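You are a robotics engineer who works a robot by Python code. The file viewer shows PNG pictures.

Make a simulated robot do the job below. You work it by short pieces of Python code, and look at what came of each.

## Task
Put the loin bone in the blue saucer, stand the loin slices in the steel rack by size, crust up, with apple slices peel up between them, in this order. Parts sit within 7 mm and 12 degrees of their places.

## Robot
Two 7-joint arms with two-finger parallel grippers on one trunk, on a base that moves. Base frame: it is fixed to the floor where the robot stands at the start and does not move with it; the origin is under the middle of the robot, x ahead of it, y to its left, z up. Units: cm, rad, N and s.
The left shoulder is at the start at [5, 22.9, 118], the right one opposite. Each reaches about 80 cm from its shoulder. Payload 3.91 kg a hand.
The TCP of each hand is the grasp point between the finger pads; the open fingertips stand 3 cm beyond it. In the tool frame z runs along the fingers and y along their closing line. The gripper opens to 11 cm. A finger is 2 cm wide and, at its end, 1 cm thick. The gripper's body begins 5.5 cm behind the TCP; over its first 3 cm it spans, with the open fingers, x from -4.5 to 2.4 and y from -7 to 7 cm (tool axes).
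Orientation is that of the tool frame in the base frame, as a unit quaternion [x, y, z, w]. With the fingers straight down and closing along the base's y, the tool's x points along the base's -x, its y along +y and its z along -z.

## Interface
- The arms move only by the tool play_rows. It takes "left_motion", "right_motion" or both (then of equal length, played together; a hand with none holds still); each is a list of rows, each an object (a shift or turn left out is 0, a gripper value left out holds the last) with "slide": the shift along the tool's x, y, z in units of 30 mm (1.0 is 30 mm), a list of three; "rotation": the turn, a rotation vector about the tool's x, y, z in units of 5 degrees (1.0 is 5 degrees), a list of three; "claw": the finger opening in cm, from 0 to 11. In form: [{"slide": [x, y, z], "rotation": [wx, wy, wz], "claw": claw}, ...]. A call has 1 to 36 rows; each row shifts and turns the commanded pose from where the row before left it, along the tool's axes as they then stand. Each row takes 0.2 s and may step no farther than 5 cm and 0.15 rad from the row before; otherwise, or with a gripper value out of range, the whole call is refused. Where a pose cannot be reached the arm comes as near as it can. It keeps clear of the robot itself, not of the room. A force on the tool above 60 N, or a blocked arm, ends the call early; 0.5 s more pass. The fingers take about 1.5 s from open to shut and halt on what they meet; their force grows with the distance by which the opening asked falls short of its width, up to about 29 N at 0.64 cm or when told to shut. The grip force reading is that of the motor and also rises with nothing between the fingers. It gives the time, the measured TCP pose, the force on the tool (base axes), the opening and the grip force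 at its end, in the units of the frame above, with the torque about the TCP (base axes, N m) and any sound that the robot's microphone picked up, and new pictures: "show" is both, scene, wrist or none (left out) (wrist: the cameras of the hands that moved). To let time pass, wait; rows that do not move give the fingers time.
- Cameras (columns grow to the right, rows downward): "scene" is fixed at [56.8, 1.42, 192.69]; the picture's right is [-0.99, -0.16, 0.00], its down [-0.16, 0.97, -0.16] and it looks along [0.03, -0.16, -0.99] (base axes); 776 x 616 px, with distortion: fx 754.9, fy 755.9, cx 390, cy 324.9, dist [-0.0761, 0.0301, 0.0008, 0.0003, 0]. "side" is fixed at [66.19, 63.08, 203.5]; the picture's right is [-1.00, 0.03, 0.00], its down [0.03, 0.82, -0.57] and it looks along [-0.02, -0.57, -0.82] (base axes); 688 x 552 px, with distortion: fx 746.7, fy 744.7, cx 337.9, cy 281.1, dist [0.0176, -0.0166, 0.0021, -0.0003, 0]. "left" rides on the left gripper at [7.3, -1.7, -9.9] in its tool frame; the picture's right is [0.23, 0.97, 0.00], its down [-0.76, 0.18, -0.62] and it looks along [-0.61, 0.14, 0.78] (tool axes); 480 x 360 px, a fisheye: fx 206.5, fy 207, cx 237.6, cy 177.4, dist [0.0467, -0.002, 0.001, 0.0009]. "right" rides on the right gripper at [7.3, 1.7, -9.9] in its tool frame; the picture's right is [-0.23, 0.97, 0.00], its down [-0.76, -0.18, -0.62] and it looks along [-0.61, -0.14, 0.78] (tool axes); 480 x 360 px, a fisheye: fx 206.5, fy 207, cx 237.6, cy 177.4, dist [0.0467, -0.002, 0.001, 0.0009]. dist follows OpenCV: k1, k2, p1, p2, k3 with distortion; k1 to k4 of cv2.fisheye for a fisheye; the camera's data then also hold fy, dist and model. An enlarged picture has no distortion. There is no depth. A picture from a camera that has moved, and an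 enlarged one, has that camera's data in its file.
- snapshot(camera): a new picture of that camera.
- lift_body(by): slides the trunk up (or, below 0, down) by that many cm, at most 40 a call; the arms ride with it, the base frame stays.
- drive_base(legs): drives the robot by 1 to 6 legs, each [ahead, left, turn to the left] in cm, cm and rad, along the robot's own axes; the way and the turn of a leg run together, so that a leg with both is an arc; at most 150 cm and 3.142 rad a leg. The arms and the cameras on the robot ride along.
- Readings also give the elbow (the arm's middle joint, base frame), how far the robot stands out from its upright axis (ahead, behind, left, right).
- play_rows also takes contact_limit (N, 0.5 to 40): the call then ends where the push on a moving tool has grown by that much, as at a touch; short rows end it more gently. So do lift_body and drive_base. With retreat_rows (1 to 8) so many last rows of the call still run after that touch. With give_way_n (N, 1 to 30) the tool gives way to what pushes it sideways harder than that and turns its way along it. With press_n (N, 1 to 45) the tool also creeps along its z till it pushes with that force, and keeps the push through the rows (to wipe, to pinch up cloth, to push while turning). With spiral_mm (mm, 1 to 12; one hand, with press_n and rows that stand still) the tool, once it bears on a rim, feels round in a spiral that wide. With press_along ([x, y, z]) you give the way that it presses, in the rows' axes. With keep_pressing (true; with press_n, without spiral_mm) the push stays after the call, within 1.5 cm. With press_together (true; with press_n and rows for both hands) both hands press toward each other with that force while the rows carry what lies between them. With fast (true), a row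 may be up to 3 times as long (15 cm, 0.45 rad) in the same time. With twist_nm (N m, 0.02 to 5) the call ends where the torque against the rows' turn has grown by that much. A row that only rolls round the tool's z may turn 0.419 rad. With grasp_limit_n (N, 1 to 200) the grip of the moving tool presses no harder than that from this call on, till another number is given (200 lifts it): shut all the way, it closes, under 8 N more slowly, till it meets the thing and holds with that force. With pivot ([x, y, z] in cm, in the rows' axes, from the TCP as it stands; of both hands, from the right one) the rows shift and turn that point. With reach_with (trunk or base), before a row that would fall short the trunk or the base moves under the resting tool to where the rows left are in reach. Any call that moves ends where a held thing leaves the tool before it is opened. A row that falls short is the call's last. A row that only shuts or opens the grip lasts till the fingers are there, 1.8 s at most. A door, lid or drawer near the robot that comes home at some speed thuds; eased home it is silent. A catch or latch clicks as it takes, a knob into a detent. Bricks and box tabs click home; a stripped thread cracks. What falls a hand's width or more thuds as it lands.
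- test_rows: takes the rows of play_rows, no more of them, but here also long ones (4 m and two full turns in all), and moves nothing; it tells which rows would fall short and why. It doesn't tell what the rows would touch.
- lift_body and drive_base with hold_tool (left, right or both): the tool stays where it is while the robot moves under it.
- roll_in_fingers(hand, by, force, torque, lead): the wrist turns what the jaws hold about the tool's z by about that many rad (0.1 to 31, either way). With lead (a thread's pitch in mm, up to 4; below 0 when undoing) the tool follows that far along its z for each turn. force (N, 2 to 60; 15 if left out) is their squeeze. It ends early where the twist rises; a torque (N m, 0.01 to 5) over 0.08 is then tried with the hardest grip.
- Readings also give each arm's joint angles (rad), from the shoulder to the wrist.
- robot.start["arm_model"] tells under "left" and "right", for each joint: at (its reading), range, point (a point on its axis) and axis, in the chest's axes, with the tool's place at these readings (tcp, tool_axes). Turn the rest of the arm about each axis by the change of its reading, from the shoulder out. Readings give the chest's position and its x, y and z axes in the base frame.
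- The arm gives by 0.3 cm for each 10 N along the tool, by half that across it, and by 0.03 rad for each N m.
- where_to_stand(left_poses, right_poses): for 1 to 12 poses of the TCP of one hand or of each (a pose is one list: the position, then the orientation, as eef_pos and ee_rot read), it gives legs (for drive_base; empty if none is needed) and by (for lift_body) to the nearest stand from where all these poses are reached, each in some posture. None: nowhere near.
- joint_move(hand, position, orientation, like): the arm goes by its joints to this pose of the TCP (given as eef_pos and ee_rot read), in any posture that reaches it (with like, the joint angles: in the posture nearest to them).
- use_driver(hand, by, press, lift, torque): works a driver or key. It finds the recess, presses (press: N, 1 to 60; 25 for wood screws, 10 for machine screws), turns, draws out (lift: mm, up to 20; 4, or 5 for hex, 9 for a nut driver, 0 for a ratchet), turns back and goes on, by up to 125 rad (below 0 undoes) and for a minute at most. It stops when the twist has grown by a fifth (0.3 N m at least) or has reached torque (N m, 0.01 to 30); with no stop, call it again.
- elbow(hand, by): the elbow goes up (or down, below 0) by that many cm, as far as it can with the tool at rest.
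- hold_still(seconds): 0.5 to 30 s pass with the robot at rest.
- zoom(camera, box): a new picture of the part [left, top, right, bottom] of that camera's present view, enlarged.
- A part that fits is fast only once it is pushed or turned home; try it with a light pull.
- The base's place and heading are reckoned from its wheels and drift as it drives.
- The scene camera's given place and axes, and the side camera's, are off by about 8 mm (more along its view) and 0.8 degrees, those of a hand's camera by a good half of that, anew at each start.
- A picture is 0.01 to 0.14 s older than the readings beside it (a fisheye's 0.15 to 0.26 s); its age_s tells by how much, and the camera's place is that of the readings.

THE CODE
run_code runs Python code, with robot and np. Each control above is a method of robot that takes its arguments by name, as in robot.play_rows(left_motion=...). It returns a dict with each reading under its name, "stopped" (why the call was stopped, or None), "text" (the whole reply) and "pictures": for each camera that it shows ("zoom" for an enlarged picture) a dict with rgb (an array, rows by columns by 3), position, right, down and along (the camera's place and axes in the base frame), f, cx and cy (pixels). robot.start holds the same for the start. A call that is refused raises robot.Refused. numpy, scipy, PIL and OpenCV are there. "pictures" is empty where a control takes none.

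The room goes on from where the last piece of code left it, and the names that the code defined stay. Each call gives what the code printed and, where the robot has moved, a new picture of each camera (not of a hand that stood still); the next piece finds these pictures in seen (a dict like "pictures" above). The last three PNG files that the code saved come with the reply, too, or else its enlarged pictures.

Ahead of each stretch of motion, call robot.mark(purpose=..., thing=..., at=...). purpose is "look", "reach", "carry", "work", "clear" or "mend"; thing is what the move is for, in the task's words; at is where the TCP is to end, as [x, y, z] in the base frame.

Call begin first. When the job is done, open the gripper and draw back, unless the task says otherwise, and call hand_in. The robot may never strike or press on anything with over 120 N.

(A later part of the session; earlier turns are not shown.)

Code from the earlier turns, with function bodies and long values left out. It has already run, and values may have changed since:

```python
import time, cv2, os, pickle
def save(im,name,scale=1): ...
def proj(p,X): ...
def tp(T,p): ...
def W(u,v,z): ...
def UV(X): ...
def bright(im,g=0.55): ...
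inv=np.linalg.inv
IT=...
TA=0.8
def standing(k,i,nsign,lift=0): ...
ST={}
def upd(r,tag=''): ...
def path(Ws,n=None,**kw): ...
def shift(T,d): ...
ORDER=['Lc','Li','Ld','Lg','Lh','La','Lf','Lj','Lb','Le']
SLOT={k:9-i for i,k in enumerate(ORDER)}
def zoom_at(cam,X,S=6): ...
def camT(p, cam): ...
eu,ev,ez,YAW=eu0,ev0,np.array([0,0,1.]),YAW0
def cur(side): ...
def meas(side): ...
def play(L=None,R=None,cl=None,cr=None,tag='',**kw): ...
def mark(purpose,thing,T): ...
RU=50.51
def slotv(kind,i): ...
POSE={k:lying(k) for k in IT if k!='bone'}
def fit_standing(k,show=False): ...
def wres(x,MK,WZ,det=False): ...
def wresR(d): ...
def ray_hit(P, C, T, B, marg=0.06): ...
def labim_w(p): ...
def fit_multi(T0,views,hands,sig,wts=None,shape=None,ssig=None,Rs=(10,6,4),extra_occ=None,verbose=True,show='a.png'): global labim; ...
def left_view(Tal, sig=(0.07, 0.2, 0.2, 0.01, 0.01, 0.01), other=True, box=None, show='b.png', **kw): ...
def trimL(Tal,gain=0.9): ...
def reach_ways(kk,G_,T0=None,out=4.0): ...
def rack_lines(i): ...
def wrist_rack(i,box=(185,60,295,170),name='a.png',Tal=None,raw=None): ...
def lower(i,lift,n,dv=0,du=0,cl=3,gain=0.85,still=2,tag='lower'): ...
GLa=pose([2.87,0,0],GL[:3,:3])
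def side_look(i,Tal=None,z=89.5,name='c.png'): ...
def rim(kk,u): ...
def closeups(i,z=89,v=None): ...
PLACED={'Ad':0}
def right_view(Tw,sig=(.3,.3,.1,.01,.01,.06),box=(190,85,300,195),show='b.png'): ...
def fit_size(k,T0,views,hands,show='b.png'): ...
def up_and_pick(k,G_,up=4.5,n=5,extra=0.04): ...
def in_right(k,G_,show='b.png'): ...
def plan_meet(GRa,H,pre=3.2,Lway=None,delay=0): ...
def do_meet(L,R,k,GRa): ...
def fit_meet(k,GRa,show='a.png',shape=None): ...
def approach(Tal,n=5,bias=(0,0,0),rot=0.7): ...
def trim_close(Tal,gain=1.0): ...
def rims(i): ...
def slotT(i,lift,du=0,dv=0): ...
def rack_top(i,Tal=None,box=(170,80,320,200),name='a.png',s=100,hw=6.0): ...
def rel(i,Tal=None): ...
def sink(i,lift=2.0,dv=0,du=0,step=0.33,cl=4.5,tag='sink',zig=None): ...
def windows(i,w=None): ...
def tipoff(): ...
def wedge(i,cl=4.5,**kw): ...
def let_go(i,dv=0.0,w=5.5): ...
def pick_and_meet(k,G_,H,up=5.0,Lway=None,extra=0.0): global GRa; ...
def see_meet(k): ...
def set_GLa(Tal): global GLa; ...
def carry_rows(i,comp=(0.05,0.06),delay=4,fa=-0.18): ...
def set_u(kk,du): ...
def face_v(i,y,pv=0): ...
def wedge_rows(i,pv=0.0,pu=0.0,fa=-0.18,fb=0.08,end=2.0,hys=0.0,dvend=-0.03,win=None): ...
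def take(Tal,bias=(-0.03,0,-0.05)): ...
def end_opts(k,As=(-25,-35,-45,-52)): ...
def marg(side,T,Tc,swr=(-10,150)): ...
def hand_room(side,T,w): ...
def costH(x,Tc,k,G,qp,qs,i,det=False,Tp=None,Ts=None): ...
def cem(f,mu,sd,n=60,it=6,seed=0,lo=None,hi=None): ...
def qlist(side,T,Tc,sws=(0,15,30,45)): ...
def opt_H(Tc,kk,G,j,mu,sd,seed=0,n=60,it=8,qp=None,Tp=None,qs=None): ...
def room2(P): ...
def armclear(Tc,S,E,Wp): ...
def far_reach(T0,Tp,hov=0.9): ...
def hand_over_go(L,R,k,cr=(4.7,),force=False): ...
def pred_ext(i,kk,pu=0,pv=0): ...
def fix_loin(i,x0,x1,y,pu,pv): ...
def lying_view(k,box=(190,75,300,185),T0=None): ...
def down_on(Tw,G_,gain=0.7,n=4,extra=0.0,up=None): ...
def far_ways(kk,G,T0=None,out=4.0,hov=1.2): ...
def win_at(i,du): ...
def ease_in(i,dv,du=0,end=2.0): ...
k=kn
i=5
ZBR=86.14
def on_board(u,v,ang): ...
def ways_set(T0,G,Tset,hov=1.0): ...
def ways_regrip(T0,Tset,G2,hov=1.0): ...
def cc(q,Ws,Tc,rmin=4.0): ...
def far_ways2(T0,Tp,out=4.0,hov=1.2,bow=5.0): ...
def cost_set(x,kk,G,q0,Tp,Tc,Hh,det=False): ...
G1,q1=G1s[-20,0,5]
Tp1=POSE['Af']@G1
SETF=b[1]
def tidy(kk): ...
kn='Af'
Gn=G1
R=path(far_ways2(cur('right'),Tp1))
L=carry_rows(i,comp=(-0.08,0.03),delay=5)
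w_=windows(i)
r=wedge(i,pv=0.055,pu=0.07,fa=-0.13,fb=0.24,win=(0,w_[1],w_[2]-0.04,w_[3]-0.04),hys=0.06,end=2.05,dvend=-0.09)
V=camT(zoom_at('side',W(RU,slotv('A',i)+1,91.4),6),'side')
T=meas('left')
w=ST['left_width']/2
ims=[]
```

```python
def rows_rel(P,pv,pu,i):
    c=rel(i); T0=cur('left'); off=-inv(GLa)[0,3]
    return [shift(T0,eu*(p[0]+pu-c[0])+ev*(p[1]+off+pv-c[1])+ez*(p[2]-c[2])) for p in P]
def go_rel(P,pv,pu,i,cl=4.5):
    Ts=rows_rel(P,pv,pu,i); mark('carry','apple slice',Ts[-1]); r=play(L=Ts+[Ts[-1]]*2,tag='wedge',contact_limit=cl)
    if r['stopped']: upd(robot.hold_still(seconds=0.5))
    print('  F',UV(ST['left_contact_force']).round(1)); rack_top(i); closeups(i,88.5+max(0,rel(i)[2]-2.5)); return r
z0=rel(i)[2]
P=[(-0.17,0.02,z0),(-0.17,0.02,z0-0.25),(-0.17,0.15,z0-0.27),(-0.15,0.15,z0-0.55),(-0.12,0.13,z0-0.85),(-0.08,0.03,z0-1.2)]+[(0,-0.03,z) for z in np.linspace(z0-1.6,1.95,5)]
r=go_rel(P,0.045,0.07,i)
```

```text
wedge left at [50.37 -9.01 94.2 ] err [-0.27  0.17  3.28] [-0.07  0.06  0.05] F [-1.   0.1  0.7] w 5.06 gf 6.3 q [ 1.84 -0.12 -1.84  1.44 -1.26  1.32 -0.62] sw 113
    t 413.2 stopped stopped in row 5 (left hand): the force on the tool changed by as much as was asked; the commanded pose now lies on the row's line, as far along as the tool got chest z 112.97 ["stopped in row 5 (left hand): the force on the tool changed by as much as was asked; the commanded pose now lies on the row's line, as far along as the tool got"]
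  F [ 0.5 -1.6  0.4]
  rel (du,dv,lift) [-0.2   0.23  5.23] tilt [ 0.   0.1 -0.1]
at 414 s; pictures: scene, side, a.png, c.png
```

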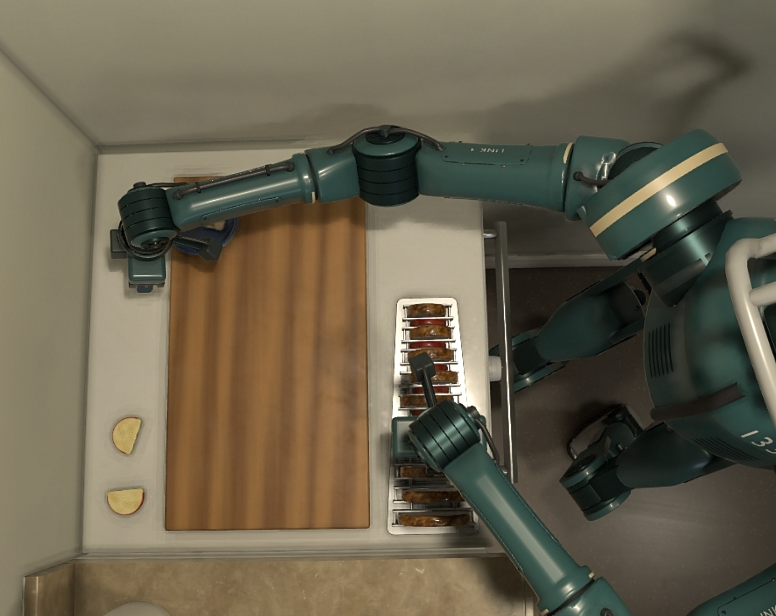

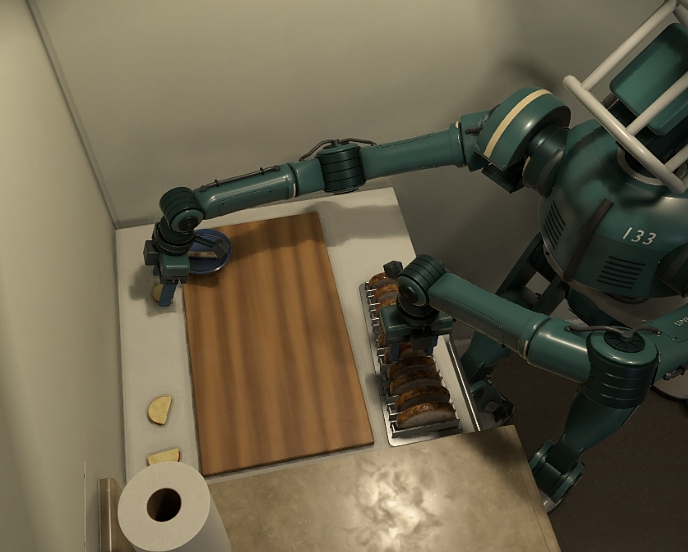

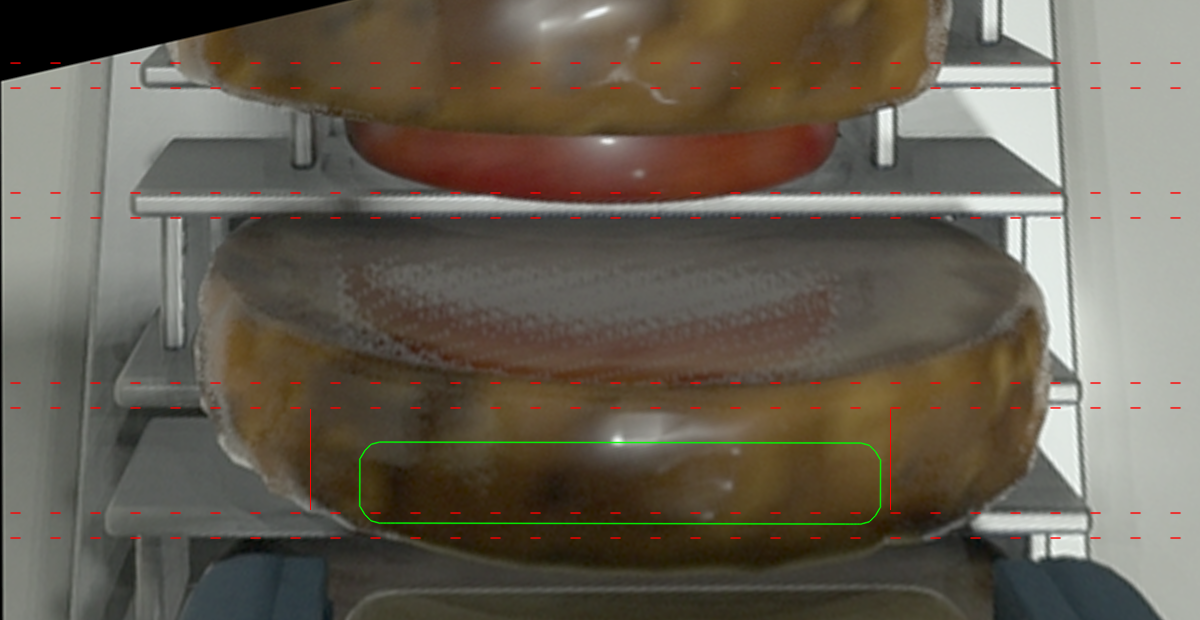

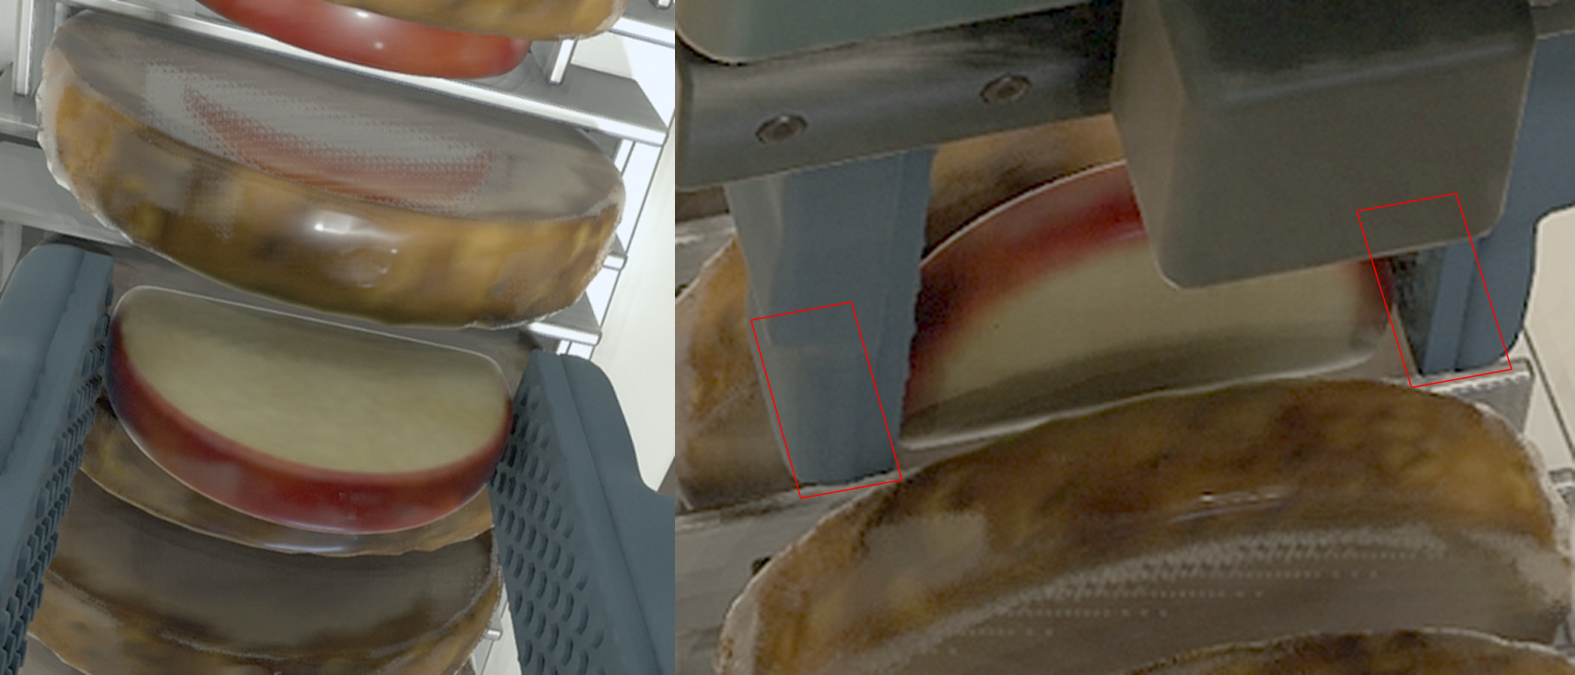

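```python
T0=cur('left'); T1=shift(T0,-ev*0.22); Ts=[T1,T1]+[shift(T1,-ez*d) for d in(0.12,0.24,0.34)]
mark('carry','apple slice',Ts[-1]); r=play(L=Ts+[Ts[-1]]*2,tag='sink',contact_limit=3)
if r['stopped']: upd(robot.hold_still(seconds=0.5))
print('  F',UV(ST['left_contact_force']).round(1)); rack_top(i); closeups(i,91.2)
```

```text
sink left at [50.4  -9.2  94.12] err [0.03 0.03 0.26] [ 0.03  0.06 -0.06] F [-0.4  0.3  0.4] w 5.06 gf 6.2 q [ 1.83 -0.12 -1.84  1.44 -1.26  1.32 -0.62] sw 113
    t 415.2 stopped stopped in row 5 (left hand): the force on the tool changed by as much as was asked; the commanded pose now lies on the row's line, as far along as the tool got chest z 112.97 ["stopped in row 5 (left hand): the force on the tool changed by as much as was asked; the commanded pose now lies on the row's line, as far along as the tool got"]
  F [ 0.3 -0.4  0.4]
  rel (du,dv,lift) [-0.16  0.02  5.14] tilt [ 0.   0.1 -0.2]
at 416 s; pictures: scene, side, a.png, c.png
```

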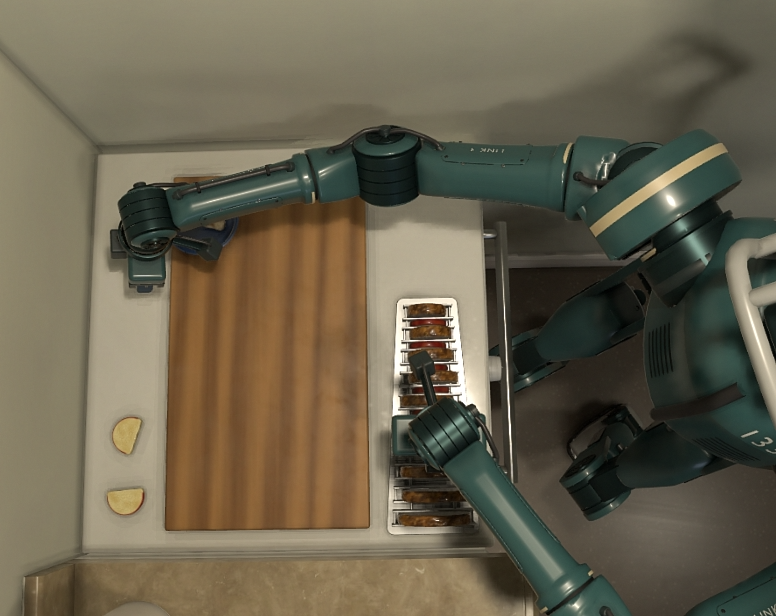

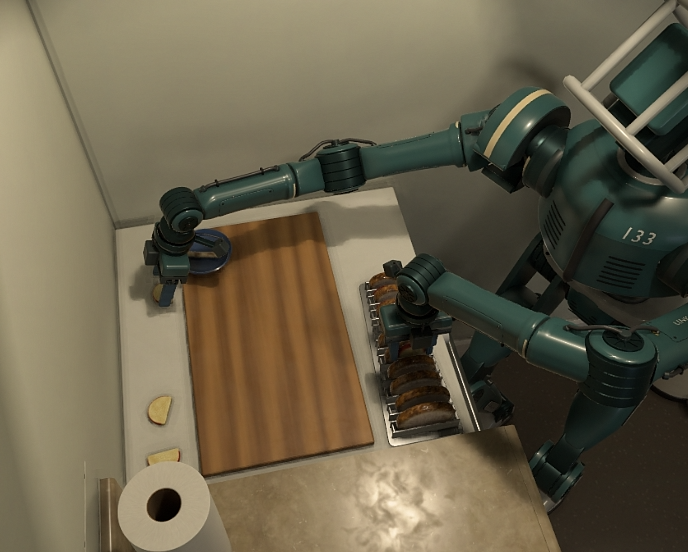

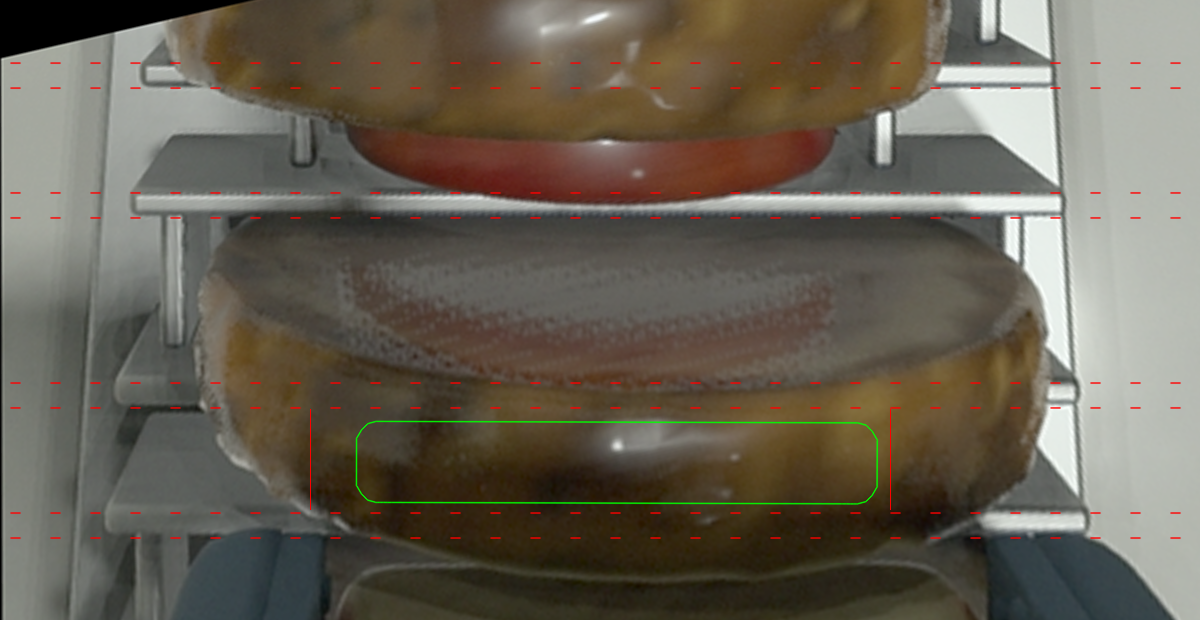

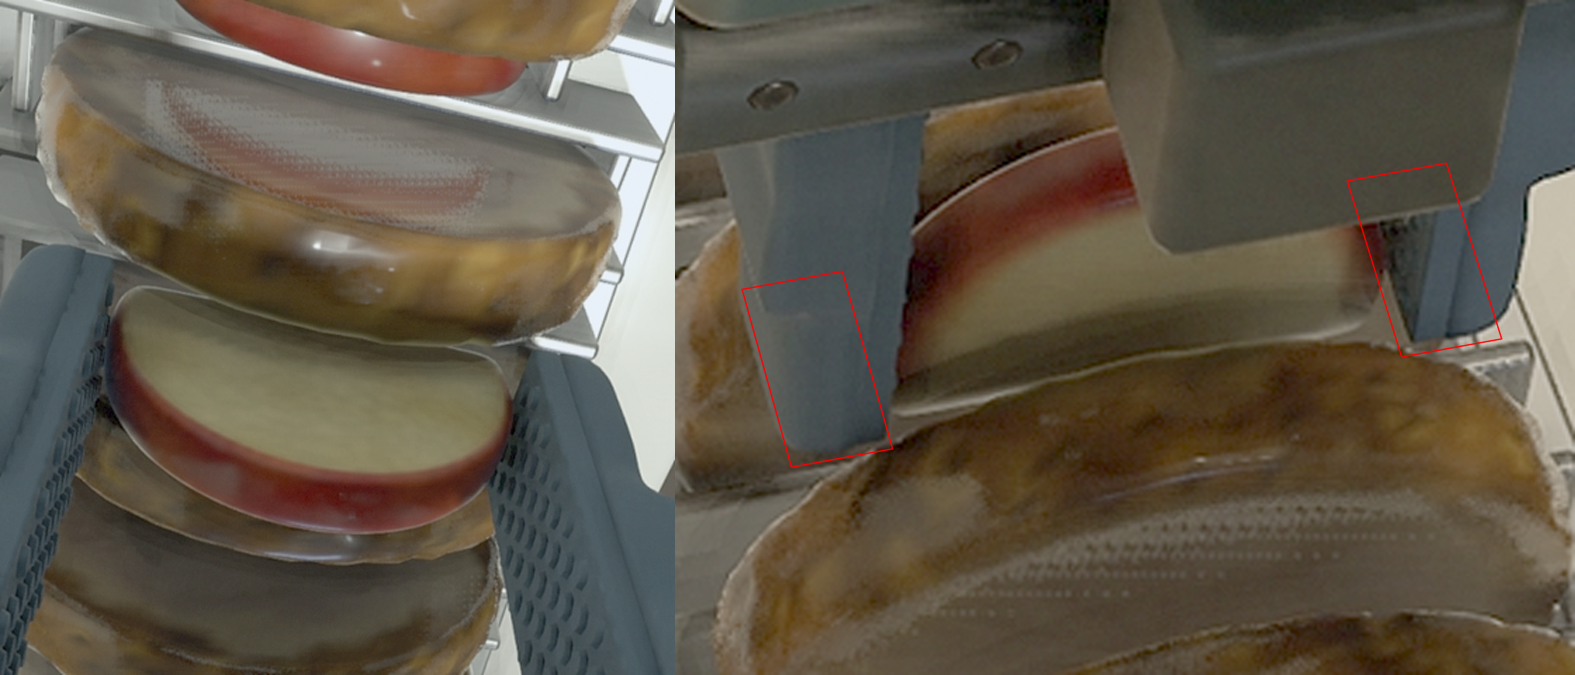

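```python
z0=rel(i)[2]
P=[(-0.15,0.16,z0+0.04)]*2+[(-0.15,0.16,z0-0.2),(-0.13,0.16,z0-0.45),(-0.12,0.13,z0-0.75),(-0.08,0.05,z0-1.1)]+[(-0.02,-0.02,z) for z in np.linspace(z0-1.5,1.95,5)]
r=go_rel(P,-0.02,0.03,i)
```

```text
wedge left at [50.4  -9.11 93.71] err [-0.18  0.1   2.79] [-0.03  0.06  0.05] F [1.  0.4 0.2] w 5.06 gf 6.2 q [ 1.83 -0.12 -1.85  1.44 -1.26  1.31 -0.62] sw 113
    t 417.4 stopped stopped in row 6 (left hand): the force on the tool changed by as much as was asked; the commanded pose now lies on the row's line, as far along as the tool got chest z 112.97 ["stopped in row 6 (left hand): the force on the tool changed by as much as was asked; the commanded pose now lies on the row's line, as far along as the tool got"]
  F [ 0.1  0.3 -0.3]
  rel (du,dv,lift) [-0.19  0.22  4.81] tilt [-0.   0.1 -0.1]
at 418 s; pictures: scene, left, side, a.png, c.png
```

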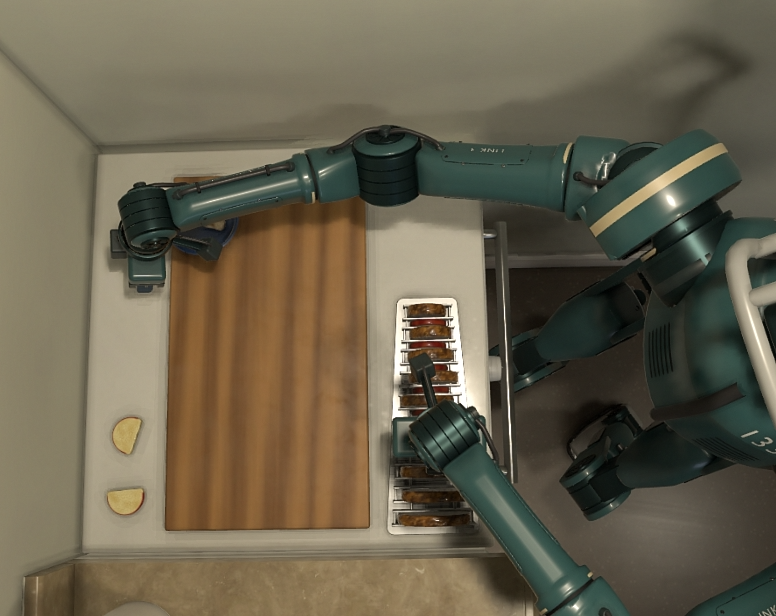

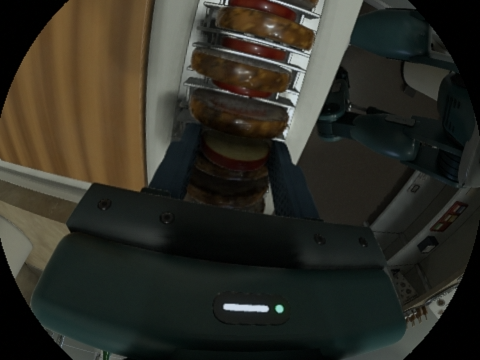

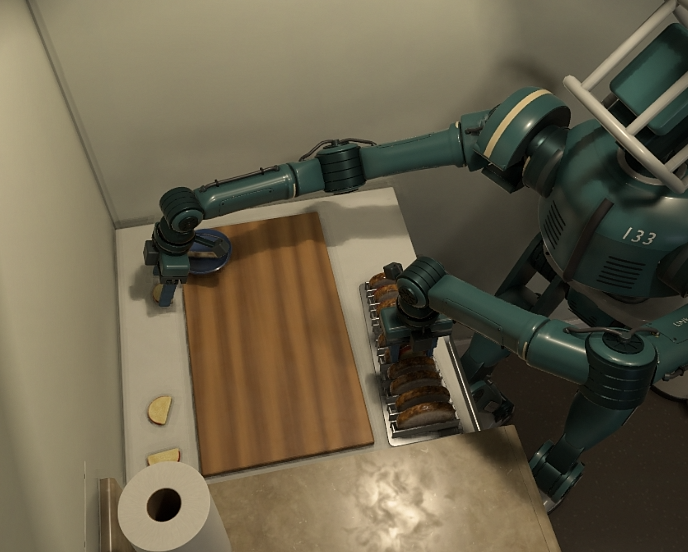

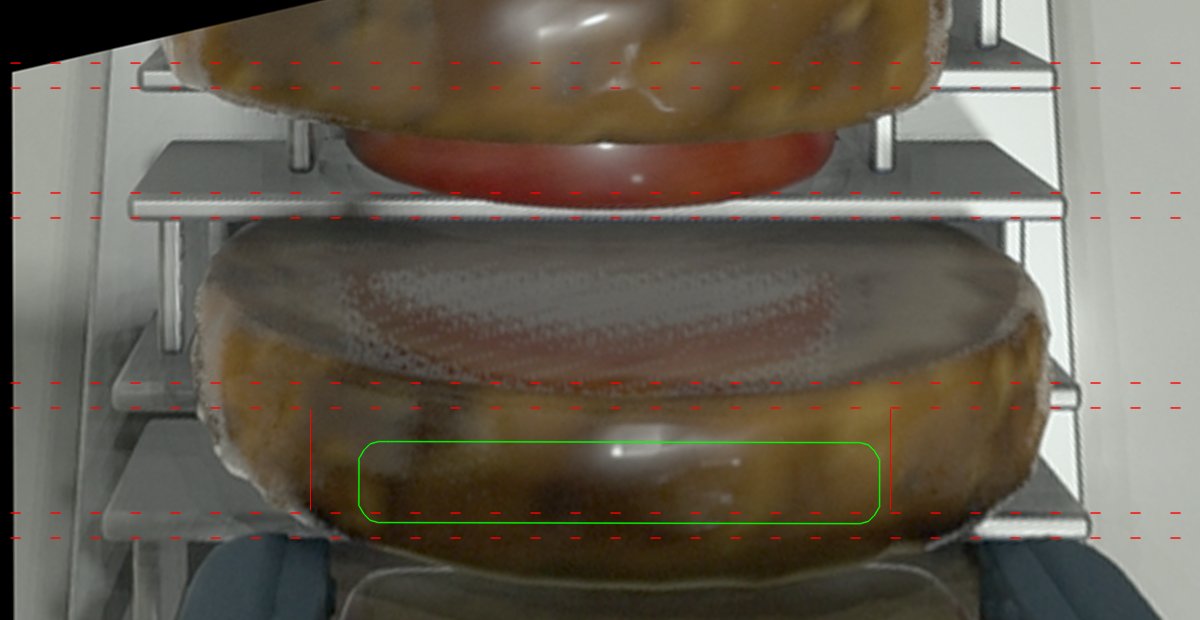

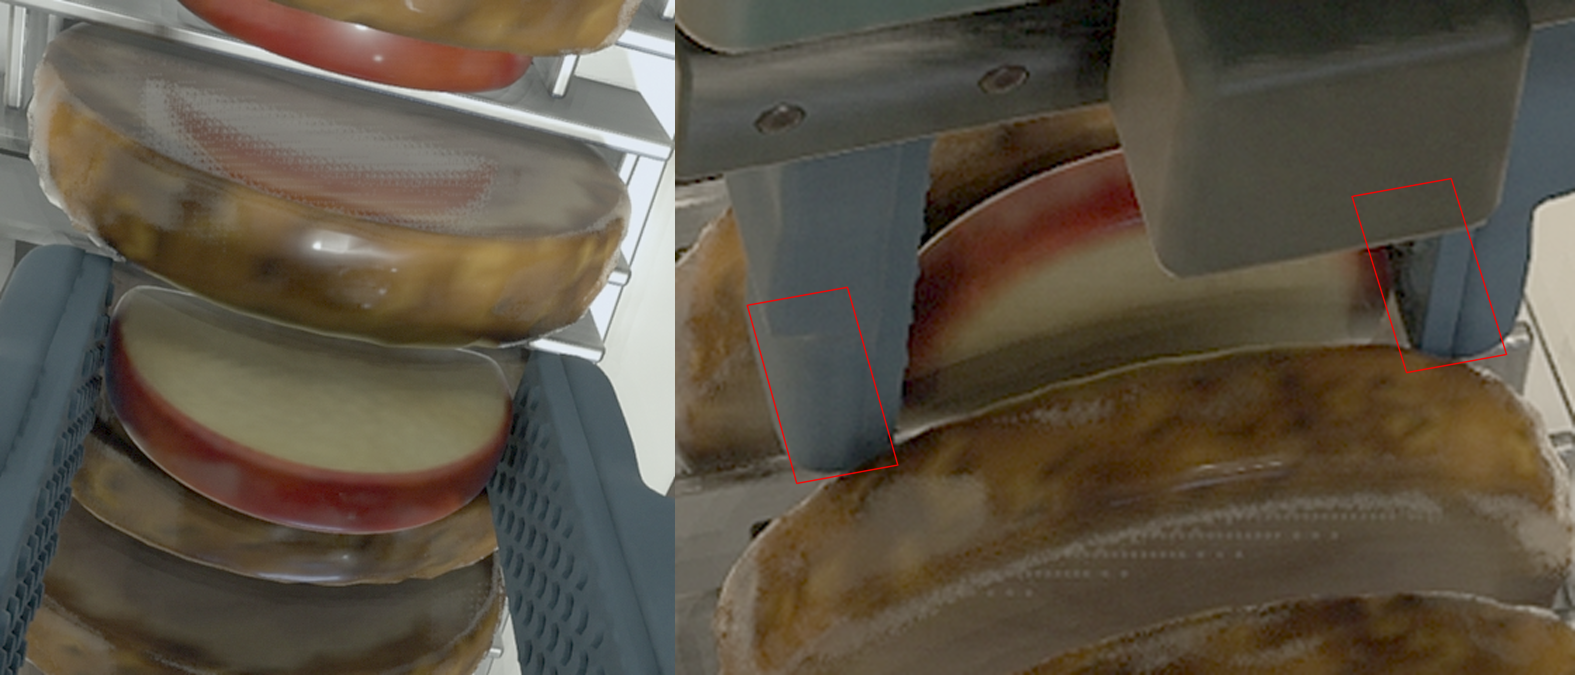

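```python
z0=rel(i)[2]
P=[(-0.12,-0.02,z0+0.02),(-0.1,-0.02,z0-0.05)]+[(0.0,-0.02,z) for z in np.linspace(z0-0.4,1.97,7)]
r=go_rel(P,0.01,0.03,i)
```

```text
wedge left at [50.7  -9.33 90.89] err [ 0.08 -0.02  0.02] [ 0.12 -0.1   0.08] F [0.5 2.3 0.8] w 5.06 gf 5.7 q [ 1.78 -0.14 -1.89  1.42 -1.3   1.27 -0.62] sw 113
    t 420.2 stopped None chest z 112.97 []
  F [0.5 2.3 0.8]
  rel (du,dv,lift) [ 0.13 -0.09  1.91] tilt [ 0.1  0.1 -0. ]
at 420 s; pictures: scene, left, side, a.png, c.png
```

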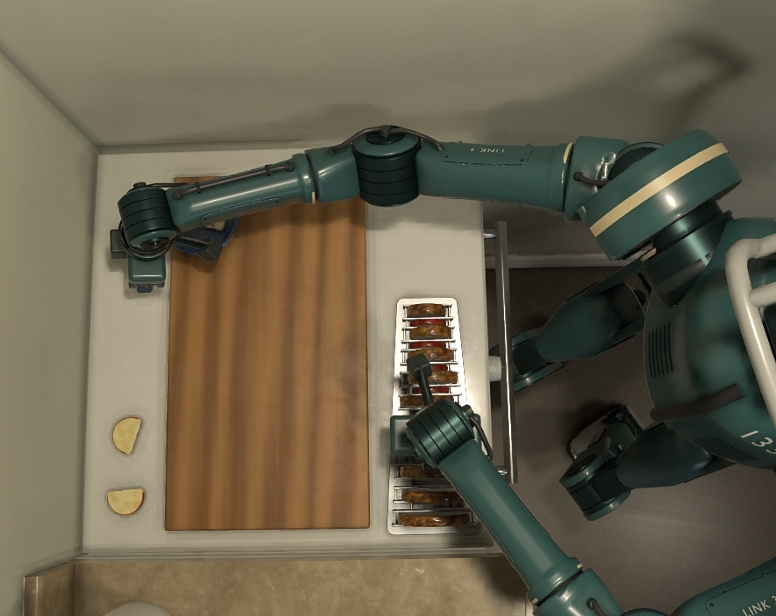

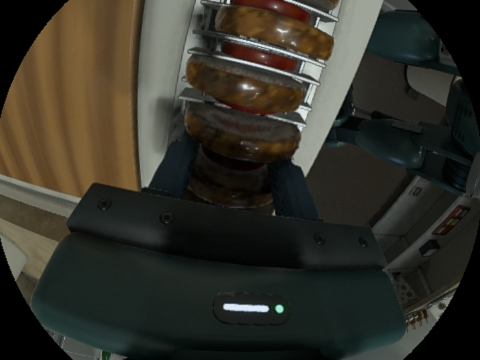

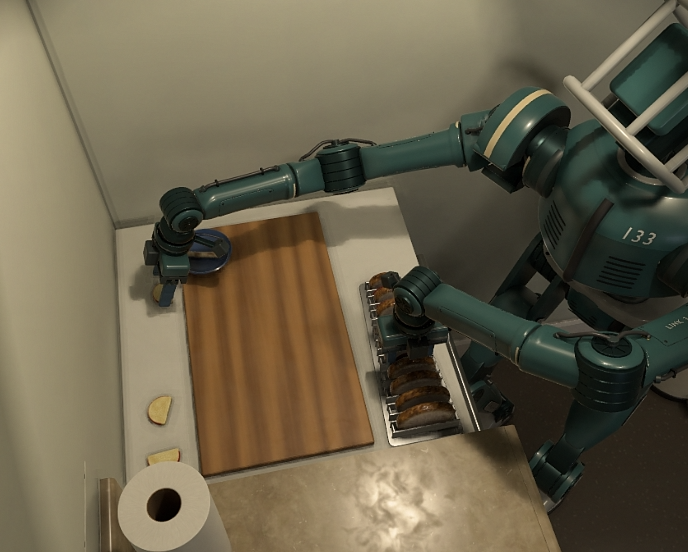

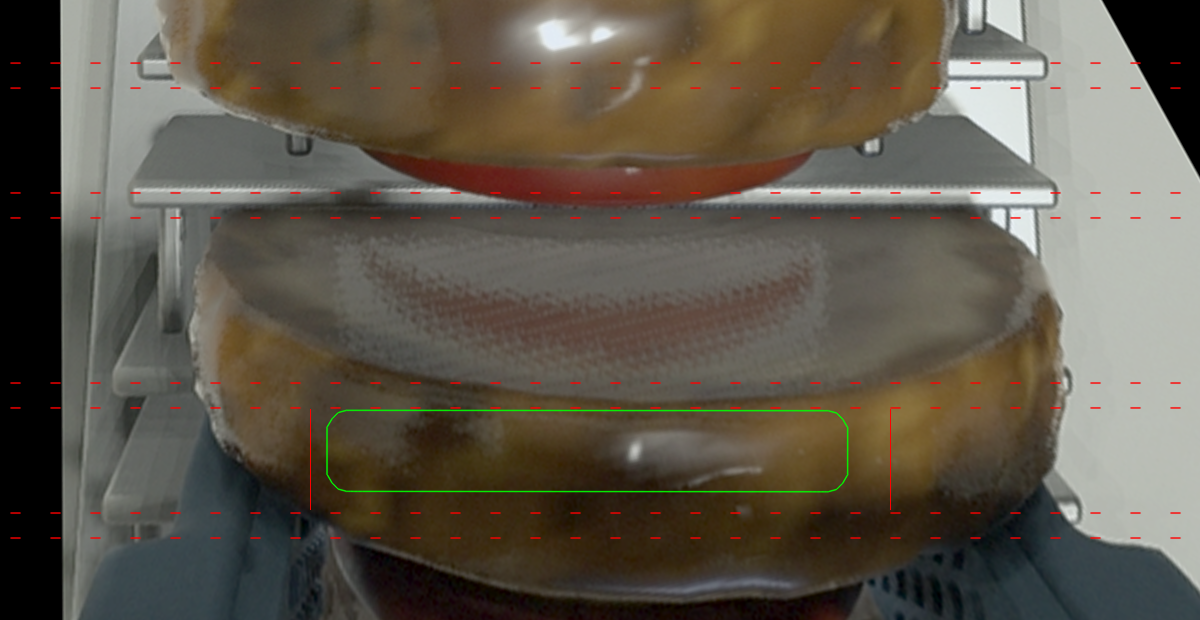

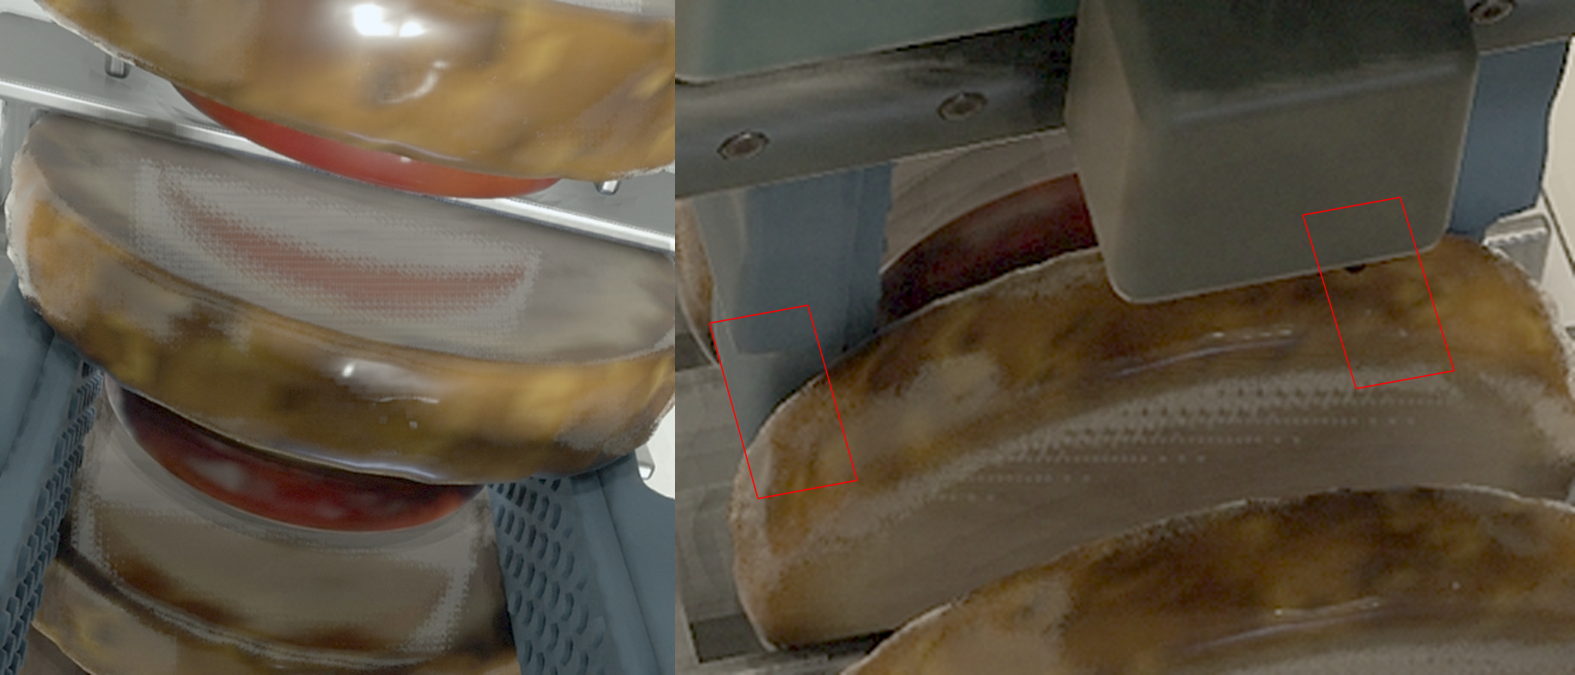

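```python
import inspect
print(ORDER)
for kk in IT: print(kk,{a:(round(b,2) if isinstance(b,float) else b) for a,b in IT[kk].items() if not hasattr(b,'shape')}, UV(POSE[kk][:3,3]).round(2) if kk in POSE else None, PLACED.get(kk))
print(TA,ZBR,SETF if 'SETF' in globals() else None)
print(rel(i))
```

```text
['Lc', 'Li', 'Ld', 'Lg', 'Lh', 'La', 'Lf', 'Lj', 'Lb', 'Le']
La {'w': 7.5, 'h': 6.3, 'd': 2.8} [ 51.02 -14.1   87.93] None
Lb {'w': 6, 'h': 5.4, 'd': 2.4} [ 50.14 -23.71  87.53] None
Lc {'w': 10, 'h': 7.85, 'd': 3.5} [50.51  1.86 88.63] None
Ld {'w': 9, 'h': 7.25, 'd': 3.2} [50.52 -4.43 88.33] None
Le {'w': 5.5, 'h': 5.1, 'd': 2.27} [ 50.65 -26.88  87.4 ] None
Lf {'w': 7, 'h': 5.95, 'd': 2.65} [ 50.08 -17.36  87.78] None
Lg {'w': 8.5, 'h': 6.9, 'd': 3.07} [50.48 -7.59 88.2 ] None
Lh {'w': 8, 'h': 6.65, 'd': 2.95} [ 50.38 -10.9   88.08] None
Li {'w': 9.5, 'h': 7.55, 'd': 3.35} [50.15 -1.23 88.48] None
Lj {'w': 6.5, 'h': 5.7, 'd': 2.53} [ 50.41 -20.49  87.66] None
Aa {'w': 5.24, 'h': 3.43, 'd': 0.76} [ 50.51 -22.1   85.89] 1
Ab {'w': 5.24, 'h': 3.43, 'd': 0.76} [ 50.51 -18.9   85.89] 2
Ac {'w': 5.24, 'h': 3.43, 'd': 0.76} [ 50.51 -15.7   85.89] 3
Ad {'w': 5.24, 'h': 3.43, 'd': 0.76} [ 50.51 -25.3   85.89] 0
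Ae {'w': 5.24, 'h': 3.43, 'd': 0.76} [ 50.51 -12.5   85.89] 4
Af {'w': 5.24, 'h': 3.43, 'd': 0.76} [ 91.34 -34.85  85.1 ] None
Ag {'w': 5.24, 'h': 3.43, 'd': 0.76} [ 96.88 -24.27  85.1 ] None
Ah {'w': 5.24, 'h': 3.43, 'd': 0.76} [ 93.58 -10.08  85.1 ] None
Ai {'w': 5.24, 'h': 3.43, 'd': 0.76} [94.19 -1.63 85.1 ] None
bone {'ang': 25.0} None None
0.8 86.14 (np.float64(83.87749689475059), np.float64(-12.41284242460063), np.float64(72.13385234034581), np.float64(17.324797400787915))
[ 0.131 -0.094  1.912]
at 420 s; pictures: none, as the robot has not moved
```

```python
r=let_go(i,+0.03)
POSE[k]=standing(k,i,-1); PLACED[k]=i; k=kn; G_=Gn
Tw=lying_view(k)
```

```text
open left at [50.71 -9.32 90.88] err [ 0.09 -0.04  0.01] [ 0.23 -0.15 -0.18] F [-0.1  0.8  0.1] w 5.48 gf 0.0 q [ 1.78 -0.14 -1.89  1.42 -1.31  1.27 -0.62] sw 113
    t 421.4 stopped None chest z 112.97 []
  rel (du,dv,lift) [ 0.14 -0.08  1.9 ] tilt [ 0.3  0.1 -0.3]
  shift [ 0.04 -0.05 -0.01] turn [ 0.  -0.3 -0.4] n [90] inl 0.92 
  seen-model [ 0.04 -0.04 -0.01]
at 421 s; pictures: scene, left, side, c.png, a.png, b.png
```

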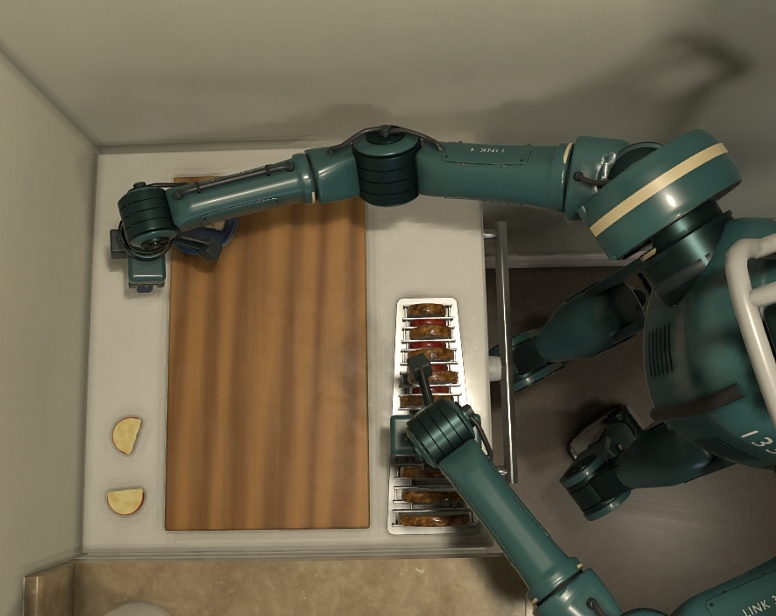

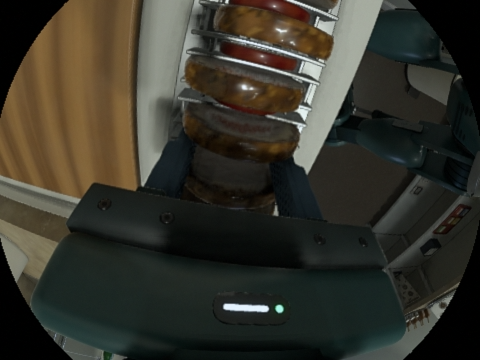

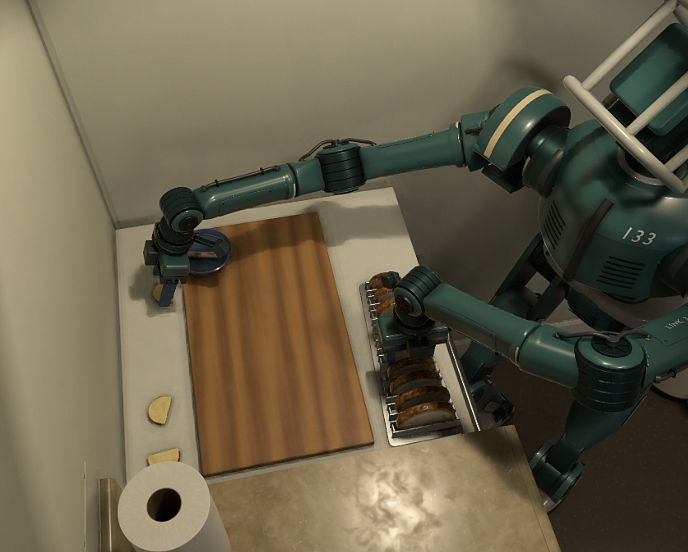

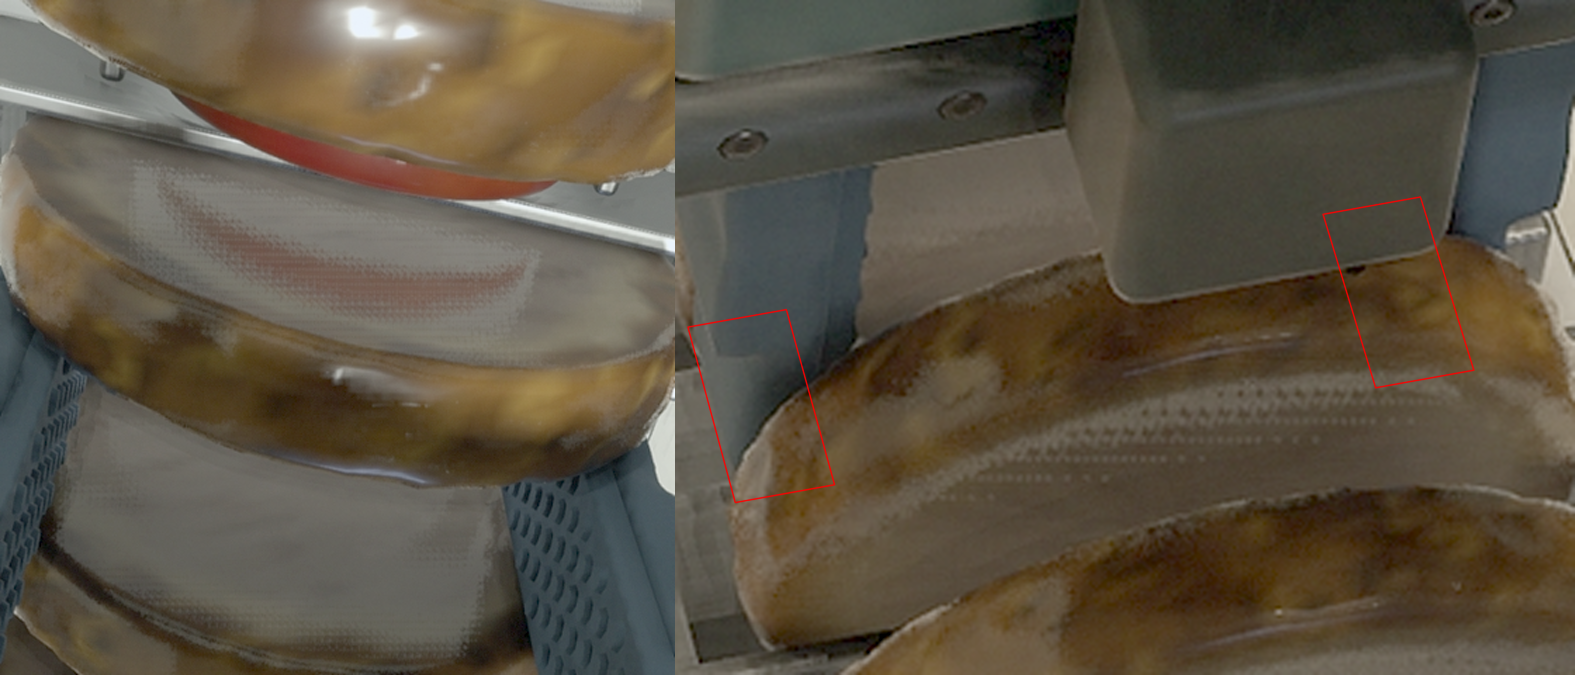

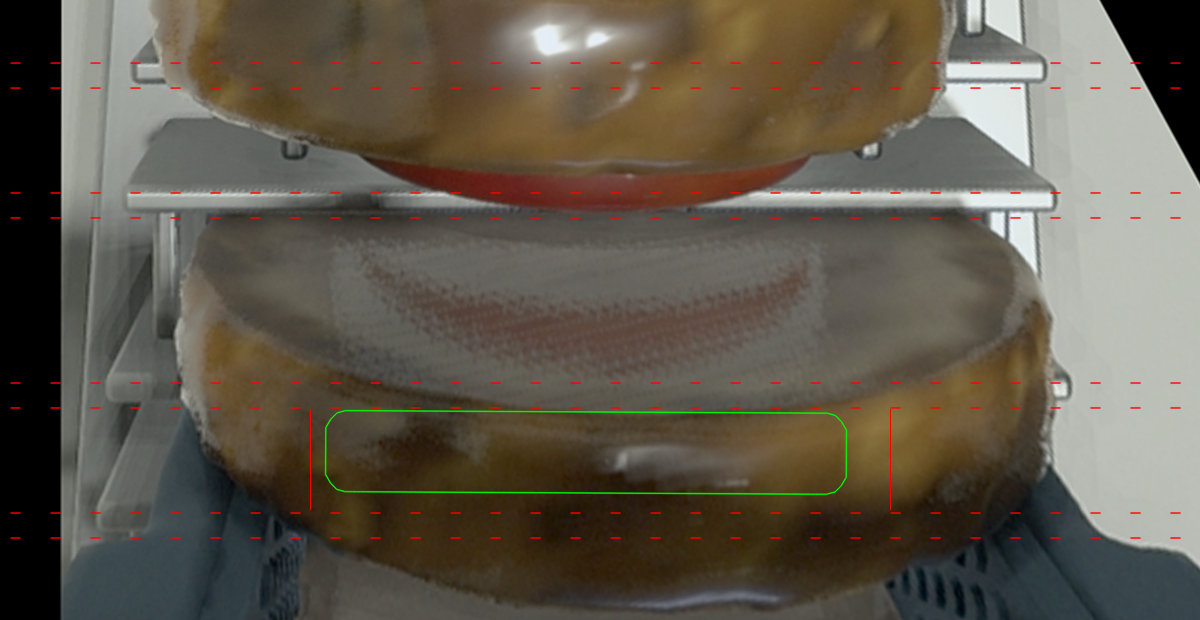

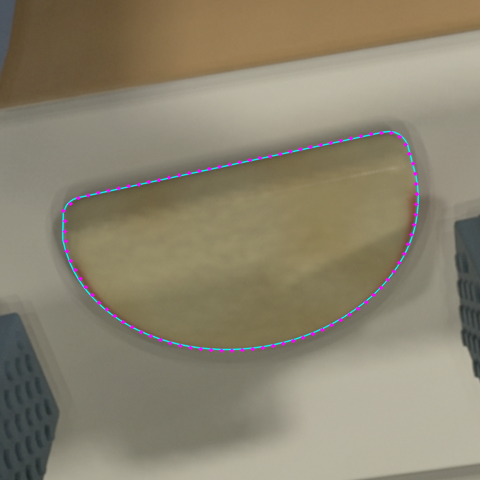

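```python
r=down_on(Tw,G_,n=5,up=7)
Tw2=lying_view(k,T0=Tw)
print((inv(meas('right'))@Tw2@G_)[:3,3].round(2))
V=zoom_at('side',W(RU,-10,88),4); save(bright(V['rgb'],0.6),'c.png')
V=zoom_at('scene',W(RU,-12,88),4); save(bright(V['rgb'],0.6),'a.png')
```

```text
down left at [50.58 -9.15 97.88] err [-0.04  0.12  0.01] [ 0.25 -0.1  -0.25] F [-0.   0.4  0.2] w 5.48 gf 0.0 q [ 1.88 -0.11 -1.78  1.42 -1.22  1.39 -0.64] sw 112
  down right at [ 91.21 -34.8   87.94] err [ 0.31 -0.09 -0.05] [ 0.2  -0.03  0.59] F [ 0.4 -0.3 -0.4] w 6.44 gf 0.1 q [ 1.1   0.74 -0.59  0.72  0.78 -1.34  0.22] sw 49
    t 424.8 stopped None chest z 112.97 []
  off grasp (tool) [-0.14  0.1   0.09] z -0.03
  shift [ 0.05  0.15 -0.04] turn [ 0.  -0.3  0.1] n [90] inl 0.90 
  seen-model [ 0.04  0.15 -0.04]
[ 0.13  0.05 -0.04]
at 425 s; pictures: scene, right, left, side, b.png, c.png, a.png
```

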